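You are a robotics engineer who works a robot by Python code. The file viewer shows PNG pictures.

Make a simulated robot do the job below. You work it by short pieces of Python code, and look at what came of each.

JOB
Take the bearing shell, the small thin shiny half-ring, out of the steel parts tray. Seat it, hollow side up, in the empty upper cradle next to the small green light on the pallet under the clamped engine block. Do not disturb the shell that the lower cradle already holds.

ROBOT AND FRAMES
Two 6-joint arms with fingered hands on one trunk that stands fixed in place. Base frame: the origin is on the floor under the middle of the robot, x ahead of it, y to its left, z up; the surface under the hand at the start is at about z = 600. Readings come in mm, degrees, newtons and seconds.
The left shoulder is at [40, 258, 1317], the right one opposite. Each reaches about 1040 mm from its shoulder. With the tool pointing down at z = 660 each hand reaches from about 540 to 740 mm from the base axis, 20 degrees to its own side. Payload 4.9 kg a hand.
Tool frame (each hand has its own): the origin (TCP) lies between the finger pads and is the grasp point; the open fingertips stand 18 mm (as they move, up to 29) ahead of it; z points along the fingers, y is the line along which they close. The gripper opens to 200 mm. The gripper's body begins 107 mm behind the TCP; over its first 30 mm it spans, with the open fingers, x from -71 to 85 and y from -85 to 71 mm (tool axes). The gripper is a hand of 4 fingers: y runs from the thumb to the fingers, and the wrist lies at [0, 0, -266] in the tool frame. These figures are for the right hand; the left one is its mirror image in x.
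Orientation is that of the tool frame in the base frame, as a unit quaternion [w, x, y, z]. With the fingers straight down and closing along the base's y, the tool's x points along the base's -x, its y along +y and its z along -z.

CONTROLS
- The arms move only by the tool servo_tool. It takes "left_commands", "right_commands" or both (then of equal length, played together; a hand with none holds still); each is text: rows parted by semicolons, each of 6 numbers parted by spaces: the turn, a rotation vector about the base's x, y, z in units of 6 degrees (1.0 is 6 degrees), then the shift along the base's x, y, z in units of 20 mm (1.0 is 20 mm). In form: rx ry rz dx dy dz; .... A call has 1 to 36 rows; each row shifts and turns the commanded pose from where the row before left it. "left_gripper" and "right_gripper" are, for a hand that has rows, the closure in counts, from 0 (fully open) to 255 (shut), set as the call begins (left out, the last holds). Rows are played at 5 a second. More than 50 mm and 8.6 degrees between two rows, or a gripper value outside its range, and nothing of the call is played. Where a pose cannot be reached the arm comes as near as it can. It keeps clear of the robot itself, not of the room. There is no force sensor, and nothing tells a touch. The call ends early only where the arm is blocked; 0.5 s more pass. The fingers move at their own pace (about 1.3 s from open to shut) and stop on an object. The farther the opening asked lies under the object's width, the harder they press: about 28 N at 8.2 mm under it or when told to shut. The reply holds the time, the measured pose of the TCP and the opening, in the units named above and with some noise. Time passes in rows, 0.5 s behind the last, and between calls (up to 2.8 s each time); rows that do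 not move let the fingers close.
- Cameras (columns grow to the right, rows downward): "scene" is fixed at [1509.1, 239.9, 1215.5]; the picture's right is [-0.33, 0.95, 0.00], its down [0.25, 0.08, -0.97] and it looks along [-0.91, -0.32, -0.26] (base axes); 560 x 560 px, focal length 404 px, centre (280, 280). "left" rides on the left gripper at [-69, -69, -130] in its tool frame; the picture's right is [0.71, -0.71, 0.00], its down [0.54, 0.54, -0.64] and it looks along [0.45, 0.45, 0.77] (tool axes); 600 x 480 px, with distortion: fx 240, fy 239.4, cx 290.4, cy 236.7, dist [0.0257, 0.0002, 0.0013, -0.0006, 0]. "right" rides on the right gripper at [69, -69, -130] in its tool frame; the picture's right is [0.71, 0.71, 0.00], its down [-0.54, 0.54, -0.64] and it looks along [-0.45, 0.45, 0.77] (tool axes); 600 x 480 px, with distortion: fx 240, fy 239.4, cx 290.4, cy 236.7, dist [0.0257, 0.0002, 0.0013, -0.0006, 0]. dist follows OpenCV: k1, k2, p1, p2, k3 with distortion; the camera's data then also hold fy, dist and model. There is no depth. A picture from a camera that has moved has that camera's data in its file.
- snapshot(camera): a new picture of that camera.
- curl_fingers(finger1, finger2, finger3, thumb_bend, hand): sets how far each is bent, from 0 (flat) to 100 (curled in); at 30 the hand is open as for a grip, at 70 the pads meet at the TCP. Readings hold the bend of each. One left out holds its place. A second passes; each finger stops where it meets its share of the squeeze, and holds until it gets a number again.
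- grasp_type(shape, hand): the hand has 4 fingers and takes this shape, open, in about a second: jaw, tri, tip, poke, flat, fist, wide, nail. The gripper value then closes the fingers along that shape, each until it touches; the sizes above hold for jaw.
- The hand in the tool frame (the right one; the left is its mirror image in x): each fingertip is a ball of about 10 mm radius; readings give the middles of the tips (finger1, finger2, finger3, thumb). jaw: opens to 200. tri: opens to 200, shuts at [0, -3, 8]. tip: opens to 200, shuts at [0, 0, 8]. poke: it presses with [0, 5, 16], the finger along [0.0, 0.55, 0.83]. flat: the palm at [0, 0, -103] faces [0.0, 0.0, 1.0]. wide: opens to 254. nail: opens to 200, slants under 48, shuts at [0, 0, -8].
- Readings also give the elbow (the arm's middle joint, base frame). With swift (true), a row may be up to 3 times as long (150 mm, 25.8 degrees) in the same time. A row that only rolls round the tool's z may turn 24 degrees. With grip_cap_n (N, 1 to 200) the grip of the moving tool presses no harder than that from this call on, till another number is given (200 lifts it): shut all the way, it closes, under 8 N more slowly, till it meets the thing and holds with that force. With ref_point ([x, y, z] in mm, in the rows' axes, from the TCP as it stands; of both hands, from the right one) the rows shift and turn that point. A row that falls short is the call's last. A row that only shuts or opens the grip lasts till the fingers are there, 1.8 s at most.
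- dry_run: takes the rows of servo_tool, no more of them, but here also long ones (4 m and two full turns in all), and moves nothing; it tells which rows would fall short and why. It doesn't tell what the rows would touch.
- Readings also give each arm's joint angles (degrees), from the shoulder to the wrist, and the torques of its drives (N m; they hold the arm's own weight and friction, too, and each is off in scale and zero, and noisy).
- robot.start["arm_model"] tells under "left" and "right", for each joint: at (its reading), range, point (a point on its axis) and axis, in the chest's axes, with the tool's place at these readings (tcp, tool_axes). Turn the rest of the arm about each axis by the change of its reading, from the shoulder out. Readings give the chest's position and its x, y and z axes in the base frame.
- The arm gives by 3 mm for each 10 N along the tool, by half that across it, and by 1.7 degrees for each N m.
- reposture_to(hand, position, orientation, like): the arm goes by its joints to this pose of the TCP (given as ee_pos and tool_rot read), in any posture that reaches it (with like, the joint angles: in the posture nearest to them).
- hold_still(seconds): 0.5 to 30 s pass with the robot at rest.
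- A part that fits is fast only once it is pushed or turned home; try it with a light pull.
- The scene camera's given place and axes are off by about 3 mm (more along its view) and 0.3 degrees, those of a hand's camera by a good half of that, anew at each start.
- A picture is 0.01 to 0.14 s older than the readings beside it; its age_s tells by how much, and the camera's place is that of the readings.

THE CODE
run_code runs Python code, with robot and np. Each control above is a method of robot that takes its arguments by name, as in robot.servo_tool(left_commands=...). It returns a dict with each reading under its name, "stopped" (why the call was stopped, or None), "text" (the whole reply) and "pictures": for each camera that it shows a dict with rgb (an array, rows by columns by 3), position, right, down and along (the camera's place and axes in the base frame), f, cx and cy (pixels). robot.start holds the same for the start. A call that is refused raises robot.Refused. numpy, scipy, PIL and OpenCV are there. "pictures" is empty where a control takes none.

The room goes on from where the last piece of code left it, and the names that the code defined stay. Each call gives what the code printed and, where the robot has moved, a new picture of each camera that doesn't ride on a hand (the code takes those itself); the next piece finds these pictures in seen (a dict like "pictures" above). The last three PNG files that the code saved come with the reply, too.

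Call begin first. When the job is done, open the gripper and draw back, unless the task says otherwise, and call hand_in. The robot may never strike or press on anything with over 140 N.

Request:
begin()

```text
The code runs in /workdir/runs/start0.
t: 0.0
left_ee_pos: [445.1, 405.5, 1199.8]
left_tool_rot: [0.0, 0.0, 1.0, -0.001]
left_finger_gap: 199.7
left_shape: jaw
left_bend: [30.0, 30.0, 30.0, 30.0]
left_fingertips: [[-109.6, -0.1, 8.3], [-0.4, 109.7, 7.7], [110.0, 0.3, 8.0], [0.4, -110.0, 7.5]]
left_joint angles: [-1.4, 137.2, 0.0, 117.7, -70.0, 81.3, -93.4]
left_joint torques: [13.54, 12.33, -0.18, -8.74, -0.06, -0.04, -0.02]
left_elbow: [76.6, 511.7, 1592.0]
right_ee_pos: [352.1, -399.4, 1255.1]
right_tool_rot: [0.001, 0.244, 0.97, 0.001]
right_finger_gap: 200.1
right_shape: jaw
right_bend: [30.0, 30.0, 30.0, 30.0]
right_fingertips: [[108.9, -0.1, 7.6], [-0.3, 108.5, 7.8], [-108.7, -1.0, 8.0], [0.3, -110.0, 7.9]]
right_joint angles: [23.6, 113.4, 0.0, 127.9, -96.8, 117.1, 113.4]
right_joint torques: [8.65, 13.84, 0.01, -6.42, -0.08, 0.06, 0.01]
right_elbow: [8.6, -602.7, 1464.6]
chest position: [-0.6, 0.1, 1316.6]
chest axes: [[1.0, 0.0, 0.0], [0.0, 1.0, 0.0], [0.0, 0.0, 1.0]]
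at 0 s; pictures: scene
```

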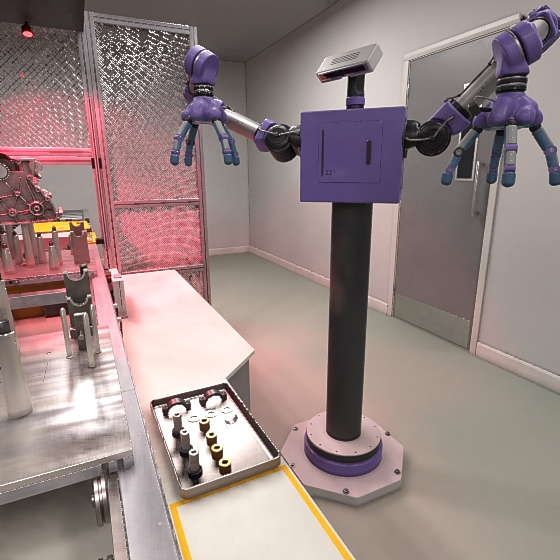

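```python
from PIL import Image
import cv2, json
print(robot.start.keys())
print(robot.start['arm_model'])
def save(img,name,s=1):
    im=Image.fromarray(np.asarray(img).astype(np.uint8))
    if s!=1: im=im.resize((int(im.width*s),int(im.height*s)),Image.LANCZOS)
    im.save(name)
sc=robot.start['pictures']['scene']
print({k:v for k,v in sc.items() if k!='rgb'})
save(sc['rgb'],'scene.png',2)
for h in ['left','right']:
    r=robot.snapshot(camera=h)
    p=r['pictures'][h]
    print({k:v for k,v in p.items() if k!='rgb'})
    save(p['rgb'],h+'.png',1.5)
```

```text
dict_keys(['stopped', 'text', 't', 'left_ee_pos', 'left_tool_rot', 'left_finger_gap', 'left_shape', 'left_bend', 'left_fingertips', 'left_joint angles', 'left_joint torques', 'left_elbow', 'right_ee_pos', 'right_tool_rot', 'right_finger_gap', 'right_shape', 'right_bend', 'right_fingertips', 'right_joint angles', 'right_joint torques', 'right_elbow', 'chest position', 'chest axes', 'pictures', 'arm_model'])
{'left': {'at': [-1.41, 137.22, 0.0, 117.71, -70.04, 81.35, -93.44], 'range': [[-66.0, 170.0], [-23.0, 147.0], [0.0, 0.0], [2.0, 144.0], [-164.0, 164.0], [-164.0, 164.0], [-172.0, 172.0]], 'point': [[40.0, 181.6, 0.0], [40.0, 258.1, 0.0], [42.0, 334.1, 82.1], [79.5, 511.5, 273.0], [206.8, 491.0, 247.7], [444.0, 405.6, 149.5], [444.0, 405.6, 94.5]], 'axis': [[0.0, -1.0, 0.0], [0.9997, 0.0, -0.0246], [0.0, 0.0, 0.0], [-0.0167, 0.734, -0.679], [-0.8766, 0.3159, 0.363], [-0.052, 0.8643, 0.5002], [0.0, -0.0001, 1.0]], 'slides': [False, False, False, False, False, False, False], 'tcp': [444.0, 405.6, -116.2], 'tool_axes': [[-1.0, -0.0001, 0.0], [-0.0001, 1.0, 0.0001], [0.0, 0.0001, -1.0]]}, 'right': {'at': [23.63, 113.42, 0.0, 127.88, -96.79, 117.08, 113.4], 'range': [[-66.0, 170.0], [-23.0, 147.0], [0.0, 0.0], [2.0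, 144.0], [-164.0, 164.0], [-164.0, 164.0], [-172.0, 172.0]], 'point': [[40.0, -181.7, 0.0], [40.0, -258.1, 0.0], [22.2, -360.9, 40.8], [10.6, -600.5, 149.0], [129.4, -552.5, 178.3], [351.5, -400.1, 203.4], [351.5, -400.0, 148.4]], 'axis': [[0.0, -1.0, 0.0], [-0.9162, 0.0, -0.4008], [0.0, 0.0, 0.0], [-0.3678, 0.3974, 0.8407], [0.8209, 0.5635, 0.0928], [0.0727, 0.8639, -0.4984], [0.0006, 0.002, -1.0]], 'slides': [False, False, False, False, False, False, False], 'tcp': [351.6, -399.6, -62.3], 'tool_axes': [[-0.8813, 0.4725, 0.0004], [0.4725, 0.8813, 0.0021], [0.0006, 0.002, -1.0]]}}
{'position': array([1509.1,  239.9, 1215.5]), 'right': array([-0.3261,  0.9453,  0.    ]), 'down': array([ 0.2452,  0.0846, -0.9658]), 'along': array([-0.913 , -0.315 , -0.2593]), 'f': 403.9, 'cx': 280.0, 'cy': 280.0, 'age_s': 0.026}
{'position': array([ 512.8,  338. , 1331.9]), 'right': array([-7.074e-01, -7.068e-01,  3.000e-04]), 'down': array([-0.5413,  0.5419,  0.6428]), 'along': array([-0.4545,  0.4546, -0.766 ]), 'f': 240.0, 'cx': 290.4, 'cy': 236.7, 'fy': 239.4, 'dist': array([ 0.0257,  0.0002,  0.0013, -0.0006,  0.    ]), 'model': 'radial', 'age_s': 0.033}
{'position': array([ 258. , -427.8, 1384. ]), 'right': array([-0.2909,  0.9568,  0.0018]), 'down': array([0.7328, 0.2216, 0.6433]), 'along': array([ 0.6152,  0.1885, -0.7656]), 'f': 240.0, 'cx': 290.4, 'cy': 236.7, 'fy': 239.4, 'dist': array([ 0.0257,  0.0002,  0.0013, -0.0006,  0.    ]), 'model': 'radial', 'age_s': 0.017}
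at 0 s; pictures: scene.png, left.png, right.png
```

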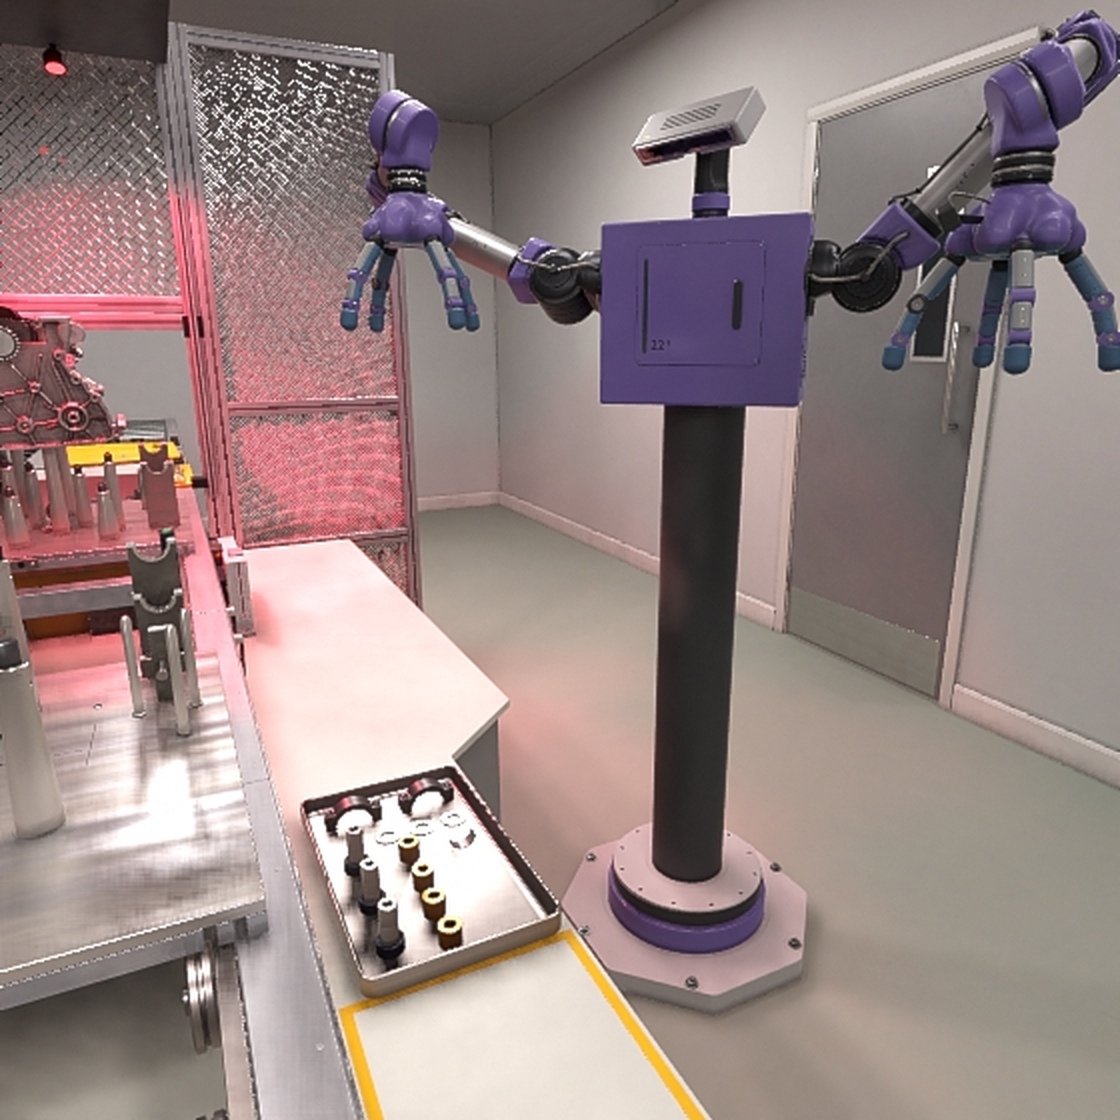

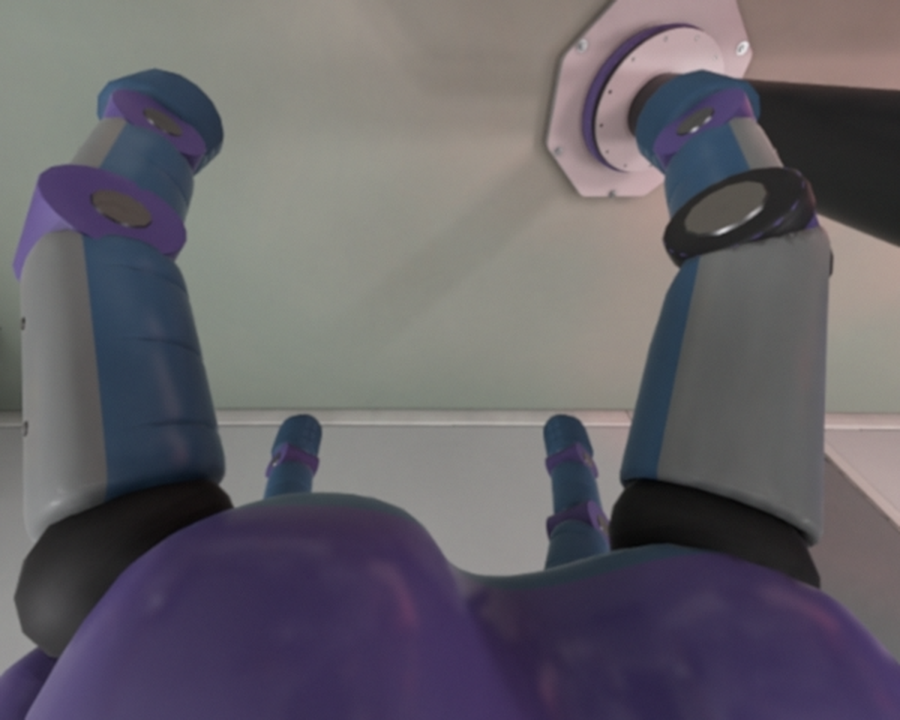

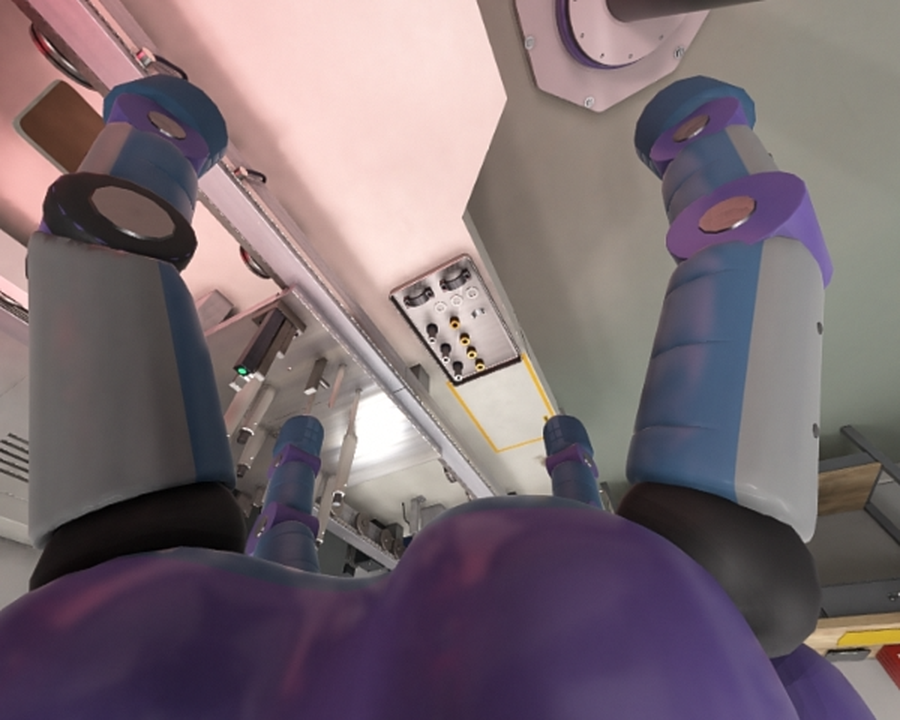

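```python
from scipy.spatial.transform import Rotation as Rot
np.set_printoptions(precision=2,suppress=True)
def ray(p,u,v):
    if 'dist' in p:
        K=np.array([[p['f'],0,p['cx']],[0,p['fy'],p['cy']],[0,0,1]])
        x,y=cv2.undistortPoints(np.array([[[u,v]]],float),K,np.array(p['dist'],float))[0,0]
    else:
        x=(u-p['cx'])/p['f'];y=(v-p['cy'])/p['f']
    d=np.array(p['right'])*x+np.array(p['down'])*y+np.array(p['along'])
    return np.array(p['position'],float),d/np.linalg.norm(d)
def proj(p,X):
    X=np.atleast_2d(np.array(X,float))-p['position']
    c=np.stack([X@p['right'],X@p['down'],X@p['along']],1)
    if 'dist' in p:
        K=np.array([[p['f'],0,p['cx']],[0,p['fy'],p['cy']],[0,0,1]])
        return cv2.projectPoints(c,np.zeros(3),np.zeros(3),K,np.array(p['dist'],float))[0][:,0]
    return np.stack([c[:,0]/c[:,2]*p['f']+p['cx'],c[:,1]/c[:,2]*p['f']+p['cy']],1)
def tri(*obs):
    A=np.zeros((3,3));b=np.zeros(3);rs=[]
    for p,u,v in obs:
        o,d=ray(p,u,v);M=np.eye(3)-np.outer(d,d);A+=M;b+=M@o;rs.append((o,M))
    X=np.linalg.solve(A,b)
    return X,[round(float(np.linalg.norm(M@(X-o))),1) for o,M in rs]
def onz(p,u,v,z):
    o,d=ray(p,u,v);return o+d*(z-o[2])/d[2]
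def crop(p,u0,v0,u1,v1,name,s=6,grid=10):
    from PIL import ImageDraw
    img=p['rgb'] if isinstance(p,dict) else p
    im=Image.fromarray(np.asarray(img).astype(np.uint8)).crop((u0,v0,u1,v1)).resize(((u1-u0)*s,(v1-v0)*s),Image.BICUBIC)
    d=ImageDraw.Draw(im)
    if grid:
        for u in range((u0+grid-1)//grid*grid,u1,grid):
            d.line([((u-u0+.5)*s,0),((u-u0+.5)*s,8)],fill=(0,255,255));d.text(((u-u0+.5)*s+2,8),str(u),fill=(0,255,255))
        for v in range((v0+grid-1)//grid*grid,v1,grid):
            d.line([(0,(v-v0+.5)*s),(8,(v-v0+.5)*s)],fill=(0,255,255));d.text((10,(v-v0+.5)*s-5),str(v),fill=(0,255,255))
    im.save(name);return im
R0=robot.snapshot(camera='right')['pictures']['right']
crop(sc,140,370,290,510,'a.png',7)
crop(sc,40,250,140,380,'b.png',8)
crop(R0,140,150,370,290,'c.png',5)
print('shell',tri((sc,231,419),(R0,319,209)))
print('light',tri((sc,83.5,267),(R0,162,247)))
print('corner',tri((sc,254,351),(R0,337,66)))
print('yellow corner',tri((sc,170,504),(R0,299,256)))
```

```text
shell (array([ 710.12, -170.45,  614.83]), [4.2, 4.2])
light (array([ 695.58, -594.96,  974.7 ]), [4.9, 4.9])
corner (array([ 283.87, -284.8 ,  594.95]), [3.4, 3.4])
yellow corner (array([ 981.39, -164.43,  605.52]), [1.1, 1.1])
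at 0 s; pictures: a.png, b.png, c.png
```

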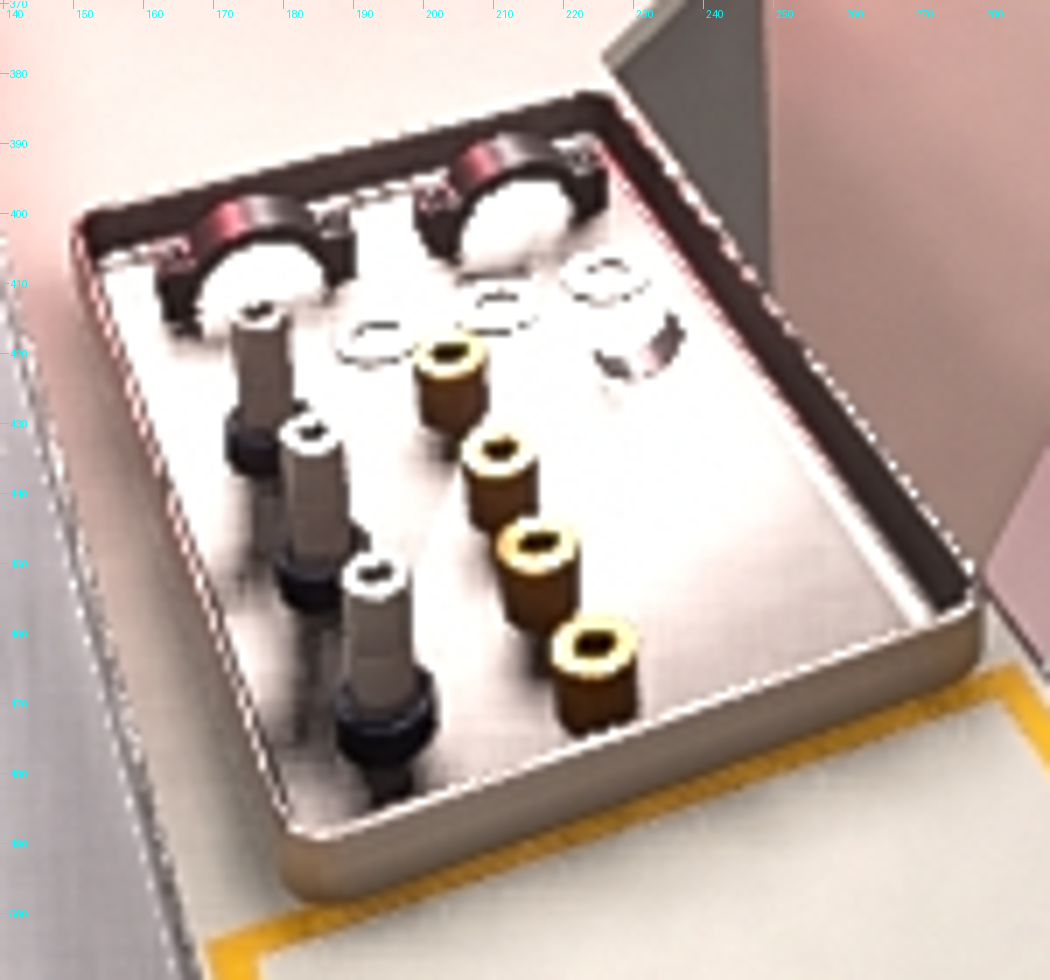

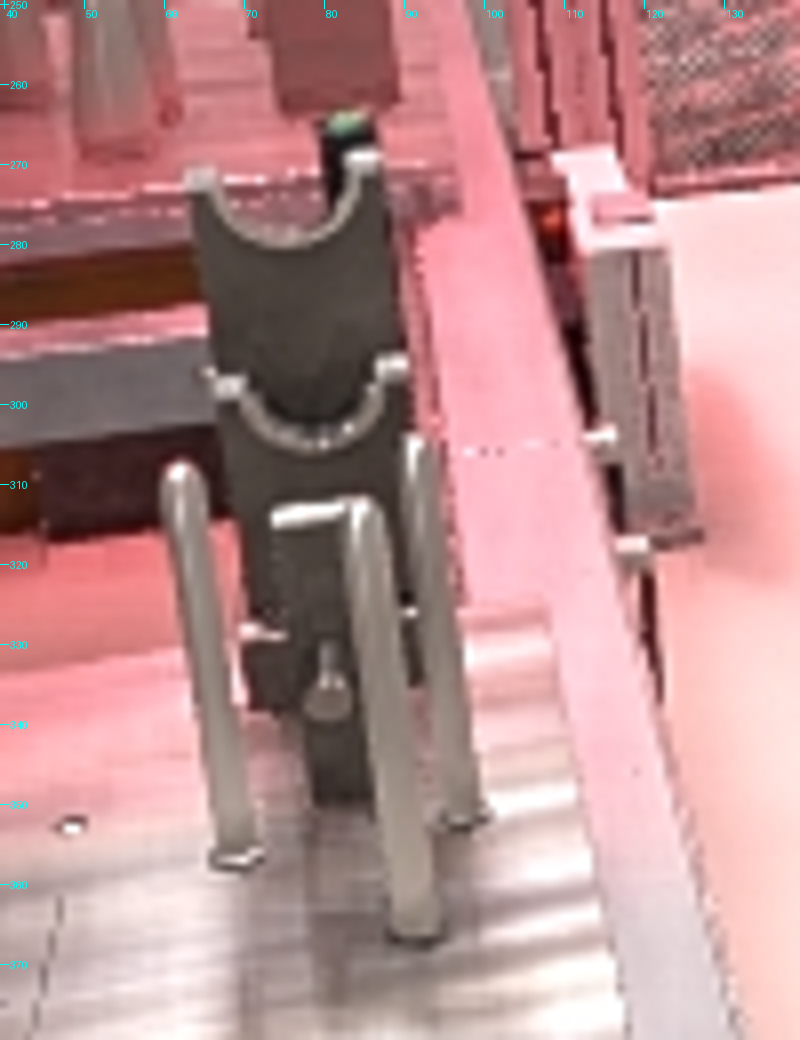

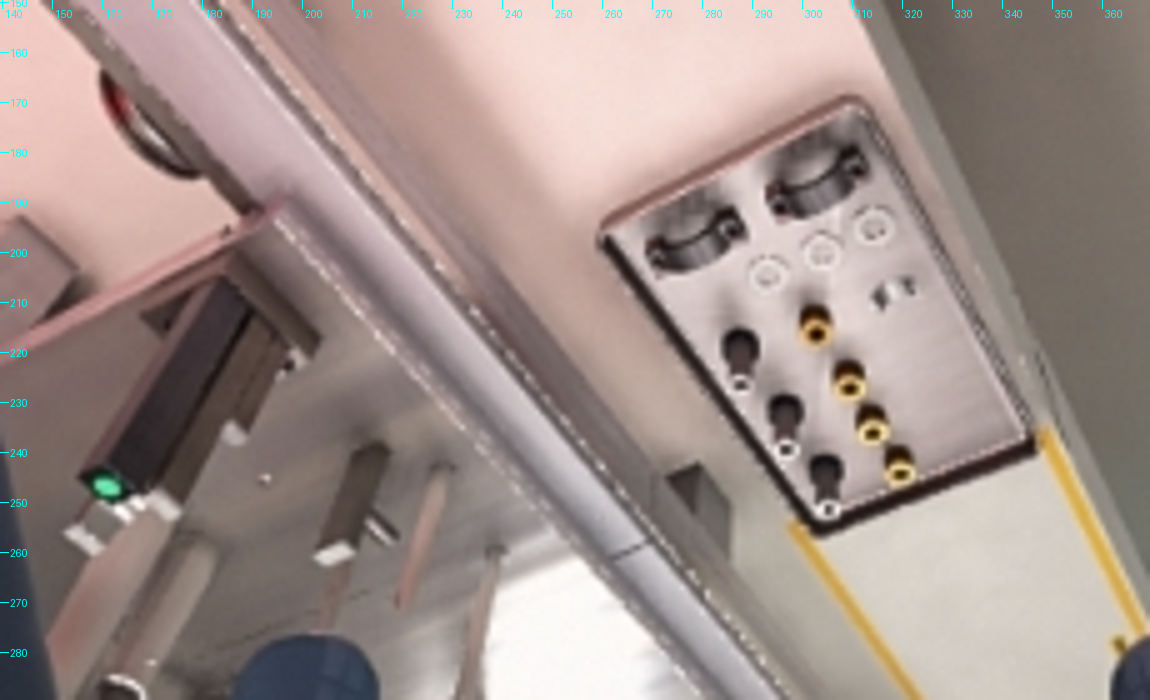

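```python
state={'r':robot.start}
def q2R(q): return Rot.from_quat([q[1],q[2],q[3],q[0]]).as_matrix()
def R2q(R):
    q=Rot.from_matrix(R).as_quat();return [q[3],q[0],q[1],q[2]]
def pose(h='right',r=None):
    r=r or state['r'];return np.array(r[h+'_ee_pos'],float),q2R(r[h+'_tool_rot'])
cmd={h:pose(h) for h in ['left','right']}
def rows_to(p0,R0_,p1,R1,step=30,dstep=6,nmin=1):
    rv=Rot.from_matrix(R1@R0_.T).as_rotvec(degrees=True);dp=np.array(p1,float)-p0
    n=max(nmin,int(np.ceil(np.linalg.norm(dp)/step-1e-9)),int(np.ceil(np.linalg.norm(rv)/dstep-1e-9)))
    row=np.r_[rv/6/n,dp/20/n]
    return [row]*n
def fmt(rows): return '; '.join(' '.join('%.5f'%x for x in r) for r in rows)
def show(h='right',r=None):
    r=r or state['r']
    p,R=pose(h,r)
    print(h,'t',r.get('t'),'pos',p,'x',R[:,0],'y',R[:,1],'z',R[:,2],'gap',r[h+'_finger_gap'],'stopped',r.get('stopped'))
    print('   joints',r[h+'_joint angles'],'elbow',r[h+'_elbow'],'tq',r[h+'_joint torques'])
def dry(h,p1,R1,p0=None,R0_=None,step=30,dstep=6):
    if p0 is None: p0,R0_=cmd[h]
    rows=rows_to(p0,R0_,p1,R1,step,dstep)
    if len(rows)>36: rows=rows_to(p0,R0_,p1,R1,1e4,1e4,36)
    r=robot.dry_run(**{h+'_commands':fmt(rows)})
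    return r['text']
def move(h,p1=None,R1=None,step=30,dstep=6,grip=None,verbose=True,nmin=1,**kw):
    p0,R0_=cmd[h]
    p1=p0 if p1 is None else np.array(p1,float)
    R1=R0_ if R1 is None else R1
    rows=rows_to(p0,R0_,p1,R1,step,dstep,nmin)
    for i in range(0,len(rows),36):
        a={h+'_commands':fmt(rows[i:i+36])}
        if grip is not None: a[h+'_gripper']=grip
        a.update(kw)
        r=robot.servo_tool(**a);state['r']=r
        if r['stopped']:
            print('STOPPED',r['text']);cmd[h]=pose(h);return r
    pm,Rm=pose(h)
    e=np.linalg.norm(pm-p1);ea=np.degrees(Rot.from_matrix(Rm@R1.T).magnitude())
    cmd[h]=(p1,R1)
    if e>6 or ea>3:
        print('OFF by',e,ea,r['text'])
    if verbose: show(h)
    return r
pics={}
def snap(h,name=None,s=1.5):
    r=robot.snapshot(camera=h);p=r['pictures'][h]
    if name:
        pics[name]=p;save(p['rgb'],name+'.png',s)
    return p
def Rz(a): return Rot.from_euler('z',a,degrees=True).as_matrix()
def Rx(a): return Rot.from_euler('x',a,degrees=True).as_matrix()
def Ry(a): return Rot.from_euler('y',a,degrees=True).as_matrix()
Rdown=np.diag([-1.,1,-1])
p,R=cmd['right']
print(dry('right',p,Rz(-50)@R))
print(robot.snapshot(camera='right').keys())
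```

```text
every row is in reach
right fingertips at the last pose, as now bent (base frame): [[329.0, -293.0, 1247.0], [458.0, -377.0, 1247.0], [374.0, -506.0, 1246.0], [244.0, -422.0, 1246.0]]
dict_keys(['stopped', 'text', 'taken', 'pictures'])
at 0 s; pictures: scene
```

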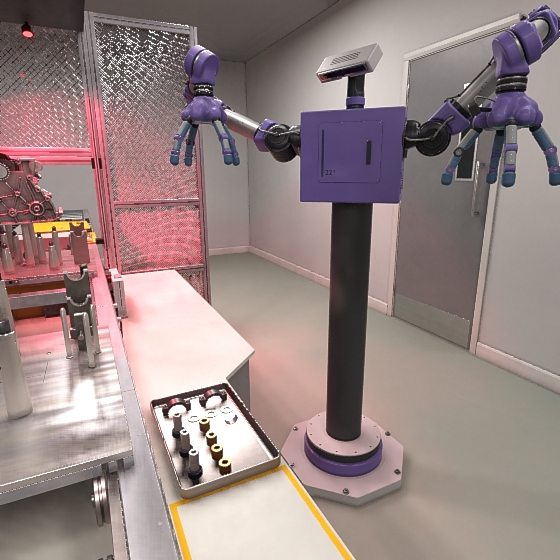

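```python
p,R=cmd['right']
R1=Rz(-50)@R
move('right',p,R1)
snap('right','v1')
az=-33
R2=Rz(az)@Ry(-35)@Rz(-az)@R1
print(dry('right',p+[20,0,0],R2))
```

```text
right t 2.2 pos [ 352.  -399.8 1255. ] x [-0.2   0.98 -0.  ] y [0.98 0.2  0.  ] z [ 0. -0. -1.] gap 200.1 stopped None
   joints [23.5, 113.8, 0.0, 128.0, -96.7, 116.8, 163.6] elbow [7.7, -600.9, 1470.4] tq [8.59, 13.32, -0.27, -6.75, -0.11, 0.18, -0.01]
right hand would fall short: row 4, 6 (row 4: the arm can't take that pose from this posture; short by 3.0 mm and 6.0 degrees; no clear posture reaches the last pose from here; it does with the tool turned by [8.0, 13.0, 0.0] degrees about the base axes)
right fingertips at the last pose, as now bent (base frame): [[365.0, -303.0, 1204.0], [470.0, -372.0, 1293.0], [386.0, -501.0, 1292.0], [280.0, -432.0, 1203.0]]
at 2 s; pictures: scene, v1.png
```

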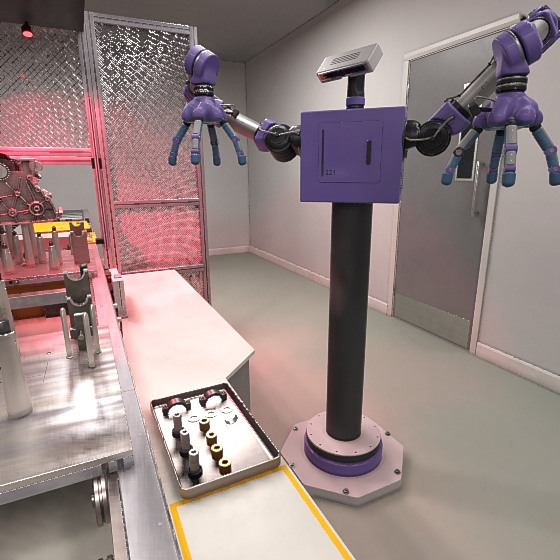

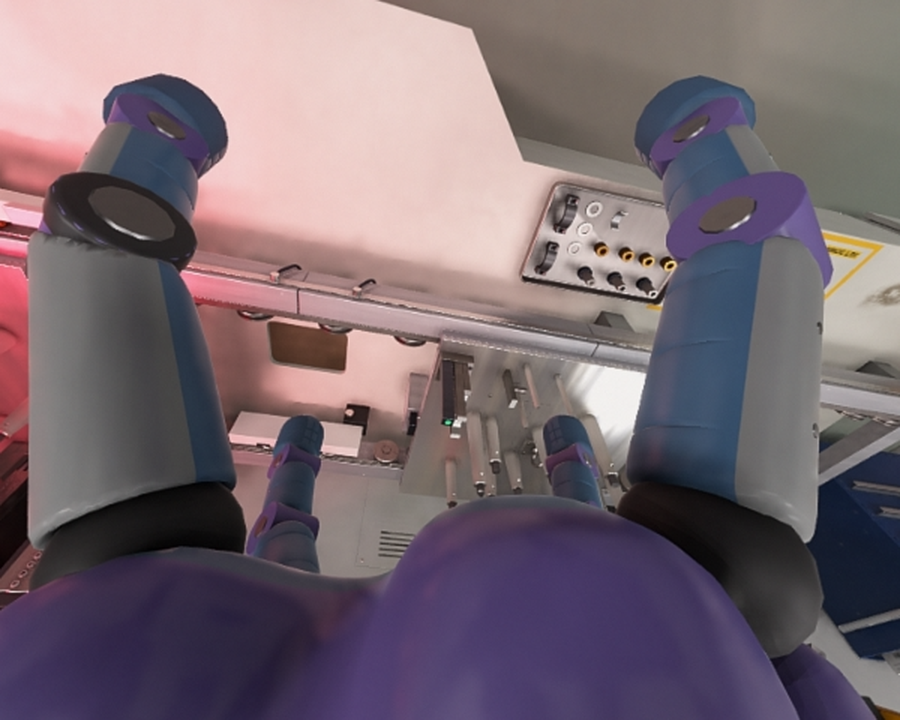

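```python
from scipy.optimize import least_squares
AM=robot.start['arm_model'];CH=np.array([0,0,1316.6])
def fk(h,q,full=False):
    m=AM[h];R=np.eye(3);t=np.zeros(3);pts=[]
    for i in range(7):
        pt=np.array(m['point'][i]);pts.append(R@pt+t+CH)
        ax=np.array(m['axis'][i])
        if np.linalg.norm(ax)<.5: continue
        Ri=Rot.from_rotvec(ax/np.linalg.norm(ax)*np.radians(q[i]-m['at'][i])).as_matrix()
        t=R@(pt-Ri@pt)+t;R=R@Ri
    P=R@np.array(m['tcp'])+t+CH;RR=R@np.array(m['tool_axes']).T
    return (P,RR,pts) if full else (P,RR)
print(fk('right',state['r']['right_joint angles']),pose('right'))
IDX=[0,1,3,4,5,6]
def ik(h,P,R,q0):
    rg=np.array(AM[h]['range'])[IDX]
    def f(x):
        q=np.zeros(7);q[IDX]=x;p,r=fk(h,q)
        return np.r_[p-P,Rot.from_matrix(r@R.T).as_rotvec()*300]
    s=least_squares(f,np.clip(np.array(q0,float)[IDX],rg[:,0]+.01,rg[:,1]-.01),bounds=(rg[:,0],rg[:,1]),max_nfev=60)
    q=np.zeros(7);q[IDX]=s.x
    return q,np.linalg.norm(s.fun)
def ikall(h,P,R,n=20):
    rg=np.array(AM[h]['range']);out=[];rs=np.random.RandomState(0)
    for i in range(n):
        q,e=ik(h,np.array(P,float),R,rs.uniform(rg[:,0],rg[:,1]))
        if e<1 and not any(np.abs(q-o).max()<2 for o in out): out.append(q)
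    return out
CAM={'right':(np.array([69,-69,-130.]),np.array([[.7071,.7071,0],[-.5417,.5417,-.6428],[-.4545,.4545,.766]])),
     'left':(np.array([-69,-69,-130.]),np.array([[.7071,-.7071,0],[.5417,.5417,-.6428],[.4545,.4545,.766]]))}
def campose(h,C,target,down):
    a=np.array(target,float)-C;a/=np.linalg.norm(a)
    d=np.array(down,float);d=d-a*(a@d);d/=np.linalg.norm(d);r=np.cross(d,a)
    R=np.stack([r,d,a],1)@CAM[h][1]
    u,s,vt=np.linalg.svd(R);R=u@vt
    return np.array(C,float)-R@CAM[h][0],R
for dn in [(0,0,1),(0,0,-1),(1,0,0),(-1,0,0)]:
    P,R=campose('left',np.array([600,150,1250.]),[750,-700,1200],dn)
    print(dn,P,R[:,2])
    for q in ikall('left',P,R,12): print('   ',q,fk('left',q,True)[2][3])
```

```text
(array([ 351.43, -400.09, 1254.02]), array([[-0.2 ,  0.98,  0.  ],
       [ 0.98,  0.2 , -0.  ],
       [-0.  ,  0.  , -1.  ]])) (array([ 352. , -399.8, 1255. ]), array([[-0.2 ,  0.98,  0.  ],
       [ 0.98,  0.2 , -0.  ],
       [-0.  ,  0.  , -1.  ]]))
(0, 0, 1) [ 628.07   -9.07 1231.82] [ 0.13 -0.72 -0.69]
(0, 0, -1) [ 628.25  -10.07 1249.41] [ 0.14 -0.79  0.6 ]
    [  21.58   -8.05    0.     88.41  -88.92   83.25 -148.27] [206.34 205.89 985.08]
    [ 21.58  -8.06   0.    88.4  138.99 -83.25  79.64] [206.35 205.82 985.09]
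(1, 0, 0) [ 619.48  -11.1  1240.52] [-0.5  -0.86 -0.05]
(-1, 0, 0) [ 636.84   -8.05 1240.7 ] [ 0.77 -0.64 -0.04]
at 2 s; pictures: none, as the robot has not moved
```

```python
ql=state['r']['left_joint angles']
def path_ok(h,p0,R0_,p1,R1,q0,n=12):
    q=np.array(q0,float);rv=Rot.from_matrix(R1@R0_.T).as_rotvec();worst=0
    for i in range(1,n+1):
        q,e=ik(h,p0+(p1-p0)*i/n,Rot.from_rotvec(rv*i/n).as_matrix()@R0_,q);worst=max(worst,e)
        if e>3: return False,q,i
    return True,q,n
for C in [(650,250,1250),(750,200,1200),(700,100,1200),(600,300,1150)]:
  for dn in [(0,0,1),(1,0,1),(-1,0,1),(1,0,0),(-1,0,0)]:
    P,R=campose('left',np.array(C,float),[750,-700,1100],dn)
    print(C,dn,P,R[:,2],path_ok('left',*cmd['left'],P,R,ql))
```

```text
(650, 250, 1250) (0, 0, 1) [ 666.64   91.9  1216.12] [ 0.07 -0.65 -0.75] (False, array([ -8.18, 147.  ,   0.  , 112.67, -55.35,  77.92, -88.92]), 1)
(650, 250, 1250) (1, 0, 1) [ 660.52   90.85 1218.64] [-0.38 -0.73 -0.57] (False, array([ -8.19, 147.  ,   0.  , 113.09, -58.22,  79.76, -87.11]), 1)
(650, 250, 1250) (-1, 0, 1) [ 672.95   92.15 1218.74] [ 0.53 -0.64 -0.56] (False, array([-12.2 , 147.  ,   0.  , 108.21, -37.47,  72.42, -81.58]), 3)
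(650, 250, 1250) (1, 0, 0) [ 658.02   89.64 1224.68] [-0.56 -0.82 -0.13] (False, array([  -5.48,  115.21,    0.  ,  117.28,  -29.77,   51.42, -172.  ]), 6)
(650, 250, 1250) (-1, 0, 0) [ 675.55   91.44 1224.96] [ 0.72 -0.69 -0.11] (False, array([ -23.42,  147.  ,    0.  ,  117.  ,   56.6 ,   42.05, -119.81]), 9)
(750, 200, 1200) (0, 0, 1) [ 750.     39.66 1173.32] [-0.   -0.69 -0.72] (False, array([ -9.02, 147.  ,   0.  , 112.29, -54.64,  76.94, -89.48]), 1)
(750, 200, 1200) (1, 0, 1) [ 743.75   39.37 1175.9 ] [-0.46 -0.71 -0.53] (False, array([ -8.86, 147.  ,   0.  , 112.92, -57.66,  78.5 , -87.36]), 1)
(750, 200, 1200) (-1, 0, 1) [ 756.25   39.37 1175.9 ] [ 0.46 -0.71 -0.53] (False, array([-12.15, 147.  ,   0.  , 108.96, -43.5 ,  73.26, -88.46]), 2)
(750, 200, 1200) (1, 0, 0) [ 741.19   38.68 1182.08] [-0.64 -0.76 -0.08] (False, array([ -13.37,  131.35,    0.  ,  113.86,  -13.35,   47.86, -172.  ]), 5)
(750, 200, 1200) (-1, 0, 0) [ 758.81   38.68 1182.08] [ 0.64 -0.76 -0.08] (False, array([-18.04, 147.  ,   0.  , 105.79, -17.17,  62.07, -95.7 ]), 4)
(700, 100, 1200) (0, 0, 1) [ 709.98  -59.66 1171.16] [ 0.04 -0.68 -0.73] (False, array([ -8.23, 147.  ,   0.  , 113.58, -54.11,  76.09, -88.31]), 1)
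(700, 100, 1200) (1, 0, 1) [ 703.79  -60.36 1173.72] [-0.41 -0.73 -0.55] (False, array([ -8.18, 147.  ,   0.  , 114.04, -57.04,  77.88, -86.41]), 1)
(700, 100, 1200) (-1, 0, 1) [ 716.26  -59.59 1173.77] [ 0.5  -0.67 -0.54] (False, array([-10.46, 147.  ,   0.  , 111.86, -42.51,  70.9 , -85.95]), 2)
(700, 100, 1200) (1, 0, 0) [ 701.25  -61.29 1179.84] [-0.59 -0.8  -0.1 ] (False, array([ -12.12,  136.38,    0.  ,  119.57,   -5.73,   41.28, -172.  ]), 5)
(700, 100, 1200) (-1, 0, 0) [ 718.84  -60.21 1179.97] [ 0.69 -0.72 -0.09] (False, array([-12.25, 147.  ,   0.  , 111.94, -27.47,  61.63, -91.29]), 3)
(600, 300, 1150) (0, 0, 1) [ 623.98  140.11 1133.18] [ 0.11 -0.73 -0.68] (False, array([-12.63, 147.  ,   0.  , 109.32, -49.73,  79.04, -82.47]), 2)
(600, 300, 1150) (1, 0, 1) [ 617.89  139.07 1135.71] [-0.34 -0.8  -0.5 ] (False, array([ -9.19, 147.  ,   0.  , 112.87, -58.36,  80.01, -87.55]), 1)
(600, 300, 1150) (-1, 0, 1) [ 630.16  140.91 1135.75] [ 0.56 -0.67 -0.49] (False, array([-27.49, 147.  ,   0.  , 115.68,  41.48,  37.64, -65.43]), 10)
(600, 300, 1150) (1, 0, 0) [ 615.33  138.38 1141.92] [-0.52 -0.85 -0.04] (False, array([  10.88,   90.  ,    0.  ,  120.51,  -87.24,   78.59, -126.09]), 4)
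(600, 300, 1150) (-1, 0, 0) [ 632.76  140.99 1142.05] [ 0.75 -0.66 -0.03] (False, array([ -40.73,  147.  ,    0.  ,  122.43,   88.3 ,   65.05, -156.51]), 11)
at 2 s; pictures: none, as the robot has not moved
```

```python
for name,P in [('tray',[710,-170,620]),('tray hi',[710,-170,800]),('cradle',[715,-600,960]),('cradle hi',[715,-600,1050])]:
    for yaw in [-90,90]:
        R=Rz(yaw)@Rdown
        print(name,yaw,'y axis',R[:,1])
        for q in ikall('right',P,R,25): print('    ',q,'elbow',fk('right',q,True)[2][3])
```

```text
tray -90 y axis [1. 0. 0.]
tray 90 y axis [-1.  0.  0.]
tray hi -90 y axis [1. 0. 0.]
     [ 42.22  -7.89   0.    52.34 135.23 116.44 145.9 ] elbow [ 312.62 -206.88 1064.89]
     [  42.21   -7.88    0.     52.35   33.07 -116.45   43.74] elbow [ 312.57 -206.92 1064.83]
tray hi 90 y axis [-1.  0.  0.]
     [ 42.2   -7.89   0.    52.37 135.22 116.45 -34.1 ] elbow [ 312.54 -206.85 1064.81]
     [  42.19   -7.89    0.     52.38   33.07 -116.46 -136.25] elbow [ 312.5  -206.89 1064.76]
cradle -90 y axis [1. 0. 0.]
     [ 65.2   27.71   0.    29.58 150.41 120.04 115.02] elbow [ 353.63 -431.6  1207.79]
     [  65.18   27.72    0.     29.61   52.29 -120.06   16.88] elbow [ 353.56 -431.64 1207.68]
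cradle 90 y axis [-1.  0.  0.]
     [ 65.16  27.72   0.    29.65 150.41 120.08 -65.  ] elbow [ 353.53 -431.63 1207.56]
     [  65.14   27.72    0.     29.68   52.33 -120.1  -163.08] elbow [ 353.47 -431.67 1207.45]
cradle hi -90 y axis [1. 0. 0.]
     [ 70.28  28.27   0.    33.81 139.43 134.67 105.68] elbow [ 360.42 -434.81 1236.57]
     [  70.27   28.28    0.     33.83   59.74 -134.69   25.98] elbow [ 360.38 -434.85 1236.49]
cradle hi 90 y axis [-1.  0.  0.]
     [ 70.25  28.28   0.    33.87 139.42 134.71 -74.34] elbow [ 360.36 -434.85 1236.38]
     [  70.23   28.28    0.     33.89   59.79 -134.73 -153.98] elbow [ 360.32 -434.88 1236.3 ]
at 2 s; pictures: none, as the robot has not moved
```

```python
qr=state['r']['right_joint angles']
p,R=cmd['right']
for yaw in [0,20,50]:
  for tilt in [25,40]:
    for dp in [(0,0,0),(60,0,0),(60,40,-60),(100,60,0)]:
        az=-33
        R2=Rz(az)@Ry(-tilt)@Rz(-az)@Rz(yaw)@R
        print(yaw,tilt,dp,path_ok('right',p,R,p+dp,R2,qr,8))
```

```text
0 25 (0, 0, 0) (False, array([  37.49,   90.  ,    0.  ,  138.31, -137.68,  148.35,  155.8 ]), 5)
0 25 (60, 0, 0) (False, array([ 24.5 , 117.55,   0.  , 132.57, -98.41, 104.75, 172.  ]), 4)
0 25 (60, 40, -60) (False, array([  25.17,  107.91,    0.  ,  134.59, -106.34,  113.47,  172.  ]), 3)
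0 25 (100, 60, 0) (False, array([ 16.22, 138.1 ,   0.  , 129.93, -74.3 ,  84.7 , 172.  ]), 3)
0 40 (0, 0, 0) (False, array([  37.37,   90.  ,    0.  ,  137.91, -137.37,  148.46,  155.53]), 3)
0 40 (60, 0, 0) (False, array([  31.31,  103.79,    0.  ,  138.36, -118.42,  119.56,  172.  ]), 4)
0 40 (60, 40, -60) (False, array([  29.23,   99.93,    0.  ,  138.68, -119.19,  122.65,  172.  ]), 3)
0 40 (100, 60, 0) (False, array([ 20.48, 129.34,   0.  , 131.45, -83.87,  93.78, 172.  ]), 2)
20 25 (0, 0, 0) (False, array([  37.95,   90.  ,    0.  ,  140.45, -140.23,  148.73,  141.5 ]), 6)
20 25 (60, 0, 0) (True, array([ 22.24, 127.18,   0.  , 137.77, -98.24,  86.84, 165.24]), 8)
20 25 (60, 40, -60) (False, array([ 15.11, 136.4 ,   0.  , 138.53, -84.98,  75.51, 172.  ]), 6)
20 25 (100, 60, 0) (False, array([ 14.41, 147.  ,   0.  , 132.23, -69.07,  71.31, 165.48]), 5)
20 40 (0, 0, 0) (False, array([  38.65,   89.96,    0.  ,  144.  , -144.85,  149.07,  145.27]), 5)
20 40 (60, 0, 0) (False, array([  26.56,  119.77,    0.  ,  144.  , -113.84,   94.95,  172.  ]), 7)
20 40 (60, 40, -60) (False, array([ 22.68, 121.06,   0.  , 137.71, -97.28,  98.07, 172.  ]), 3)
20 40 (100, 60, 0) (False, array([ 17.72, 147.  ,   0.  , 135.95, -73.6 ,  71.23, 172.  ]), 4)
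50 25 (0, 0, 0) (False, array([  38.39,   90.  ,    0.  ,  142.57, -142.41,  148.68,  113.79]), 7)
50 25 (60, 0, 0) (True, array([ 22.28, 126.99,   0.  , 137.74, -98.33,  87.02, 135.14]), 8)
50 25 (60, 40, -60) (True, array([ 11.69, 146.23,   0.  , 143.5 , -85.63,  58.9 , 152.12]), 8)
50 25 (100, 60, 0) (False, array([ 13.79, 147.  ,   0.  , 130.87, -68.56,  75.98, 149.57]), 4)
50 40 (0, 0, 0) (False, array([  32.7 ,  112.47,    0.  ,  144.  , -114.24,  114.64,  146.82]), 5)
50 40 (60, 0, 0) (False, array([  23.73,  131.83,    0.  ,  144.  , -104.2 ,   82.3 ,  151.18]), 7)
50 40 (60, 40, -60) (False, array([ 14.71, 147.  ,   0.  , 144.  , -88.35,  63.44, 163.67]), 6)
50 40 (100, 60, 0) (False, array([ 17.29, 147.  ,   0.  , 136.22, -75.27,  72.32, 157.82]), 4)
at 2 s; pictures: none, as the robot has not moved
```

```python
def wpath_ok(h,W0,R0_,W1,R1,q0,n=10):
    q=np.array(q0,float);rv=Rot.from_matrix(R1@R0_.T).as_rotvec()
    for i in range(1,n+1):
        R=Rot.from_rotvec(rv*i/n).as_matrix()@R0_
        q,e=ik(h,W0+(W1-W0)*i/n+R[:,2]*266,R,q)
        if e>3: return False,q,i
    return True,q,n
pl,Rl=cmd['left'];W=pl-266*Rl[:,2]
for tz in [900,1100]:
  for dn in [(0,0,1),(1,0,1),(-1,0,1),(1,0,0),(-1,0,0)]:
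    P,R=campose('left',np.array([500,300,1400.]),[750,-700,tz],dn)
    print(tz,dn,W+266*R[:,2],wpath_ok('left',W,Rl,W,R,ql))
```

```text
900 (0, 0, 1) [ 471.47  300.56 1223.03] (True, array([ -1.66, 137.38,   0.  , 117.54, -41.  ,  66.86,  49.29]), 10)
900 (1, 0, 1) [ 361.37  251.48 1266.15] (True, array([ -1.63, 137.37,   0.  , 117.56, -33.82,  95.33,  66.47]), 10)
900 (-1, 0, 1) [ 606.48  306.11 1279.44] (True, array([ -1.68, 137.42,   0.  , 117.51, -33.28,  29.06,  22.75]), 10)
900 (1, 0, 0) [ 322.71  194.8  1360.18] (False, array([   1.11,  132.71,    0.  ,  119.63,  -24.47,   61.06, -172.  ]), 5)
900 (-1, 0, 0) [ 656.43  261.54 1393.55] (True, array([ -1.69, 137.45,   0.  , 117.48,  58.75,  17.46, -95.52]), 10)
1100 (0, 0, 1) [ 480.96  262.58 1244.69] (True, array([ -1.66, 137.4 ,   0.  , 117.54, -28.67,  62.96,  44.22]), 10)
1100 (1, 0, 1) [ 370.27  221.47 1289.46] (True, array([ -1.63, 137.38,   0.  , 117.55, -24.4 ,  92.83,  61.09]), 10)
1100 (-1, 0, 1) [ 606.79  278.13 1297.71] (True, array([ -1.68, 137.43,   0.  , 117.51, -15.69,  27.65,  14.67]), 10)
1100 (1, 0, 0) [ 326.27  178.09 1397.42] (False, array([   2.04,  131.04,    0.  ,  120.26,  -19.31,   55.49, -172.  ]), 5)
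1100 (-1, 0, 0) [ 658.83  254.36 1420.3 ] (True, array([  -1.69,  137.45,    0.  ,  117.48,   72.91,   22.08, -103.5 ]), 10)
at 2 s; pictures: none, as the robot has not moved
```

```python
def movew(h,W1,R1,dstep=5,step=25,**kw):
    p0,R0_=cmd[h];W0=p0-266*R0_[:,2]
    rv=Rot.from_matrix(R1@R0_.T).as_rotvec(degrees=True)
    n=max(1,int(np.ceil(np.linalg.norm(rv)/dstep)),int(np.ceil(np.linalg.norm(W1-W0)/step)))
    rows=[];pp=p0
    for i in range(1,n+1):
        R=Rot.from_rotvec(rv*i/n,degrees=True).as_matrix()@R0_
        P=W0+(W1-W0)*i/n+266*R[:,2]
        rows.append(np.r_[rv/6/n,(P-pp)/20]);pp=P
    for i in range(0,n,36):
        r=robot.servo_tool(**{h+'_commands':fmt(rows[i:i+36])},**kw);state['r']=r
        if r['stopped']:
            print('STOPPED',r['text']);cmd[h]=pose(h);return r
    cmd[h]=(pp,R1);show(h)
    print('err',pose(h)[0]-pp)
    return r
P,R=campose('left',np.array([500,300,1400.]),[750,-700,1050],(0,0,1))
movew('left',W,R)
p=snap('left','L1')
crop(np.rot90(p['rgb'],2),150,100,450,400,'a.png',3,0)
```

```text
left t 8.9 pos [ 477.7  272.8 1239.4] x [ 0.83 -0.42  0.37] y [-0.54 -0.76  0.37] z [ 0.12 -0.5  -0.85] gap 199.8 stopped None
   joints [-1.6, 137.3, 0.0, 117.5, -32.1, 64.1, 45.6] elbow [79.1, 509.2, 1589.9] tq [14.31, 11.93, 0.01, -8.34, 0.67, -0.1, 0.02]
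err [-0.86  0.62  1.02]
at 9 s; pictures: scene, L1.png, a.png
```

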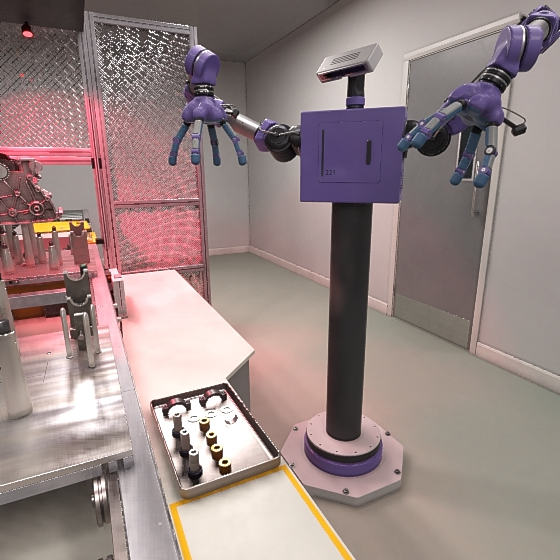

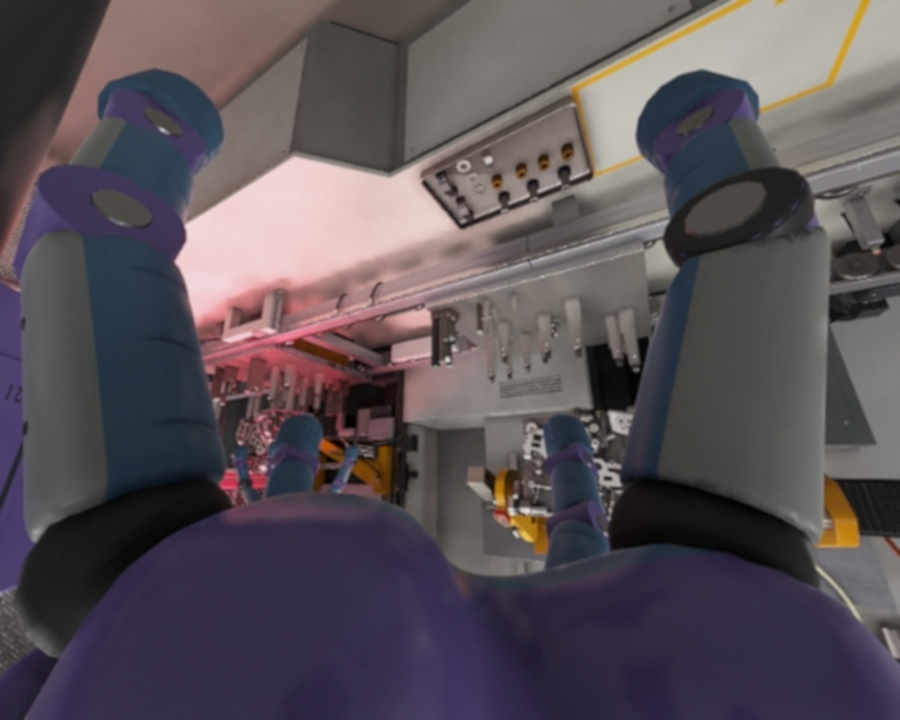

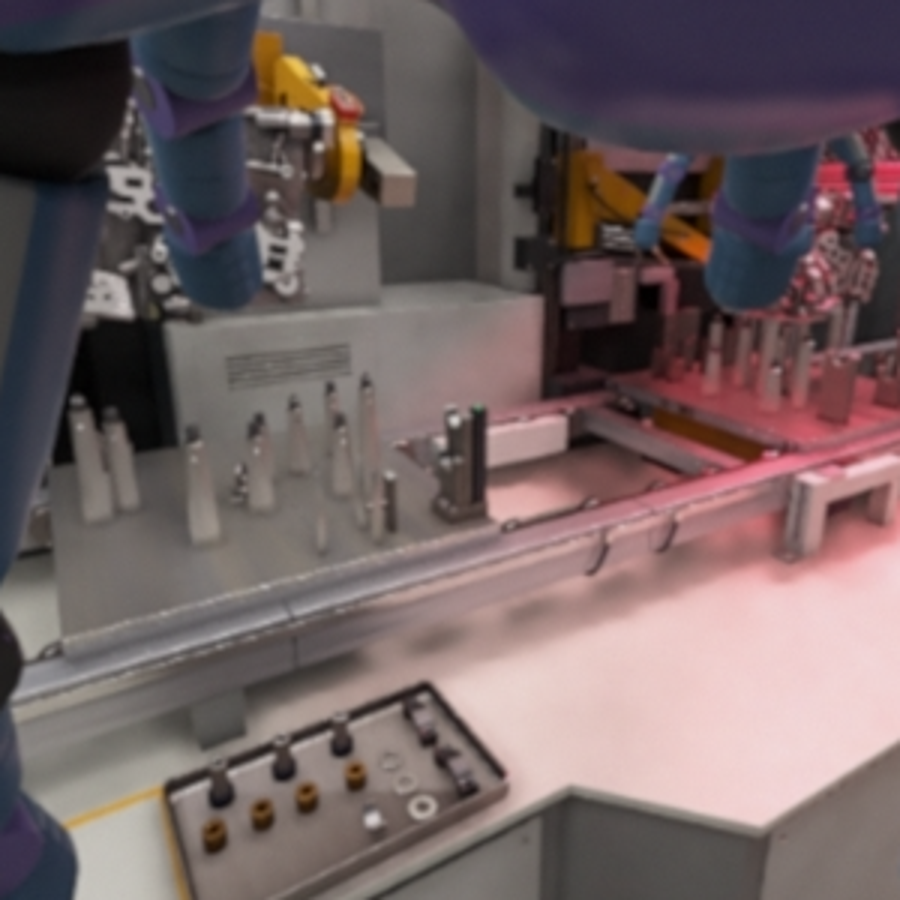

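```python
P,R=campose('left',np.array([500,300,1400.]),[850,-700,1550],(0,0,1))
print(wpath_ok('left',W,cmd['left'][1],W,R,state['r']['left_joint angles']))
movew('left',W,R)
p=snap('left','L2')
crop(np.rot90(p['rgb'],2),150,100,450,400,'a.png',3,0)
```

```text
(True, array([ -1.67, 137.44,   0.  , 117.52,   4.84,  54.11,  30.56]), 10)
left t 10.5 pos [ 517.7  193.4 1327.1] x [ 0.79 -0.12  0.6 ] y [-0.54 -0.59  0.6 ] z [ 0.28 -0.8  -0.53] gap 199.8 stopped None
   joints [-1.4, 137.4, 0.0, 117.5, 4.5, 54.3, 30.9] elbow [78.2, 509.5, 1588.3] tq [14.31, 11.89, 0.12, -9.05, 1.04, 0.34, -0.06]
err [-1.97  0.42  2.03]
at 10 s; pictures: scene, L2.png, a.png
```

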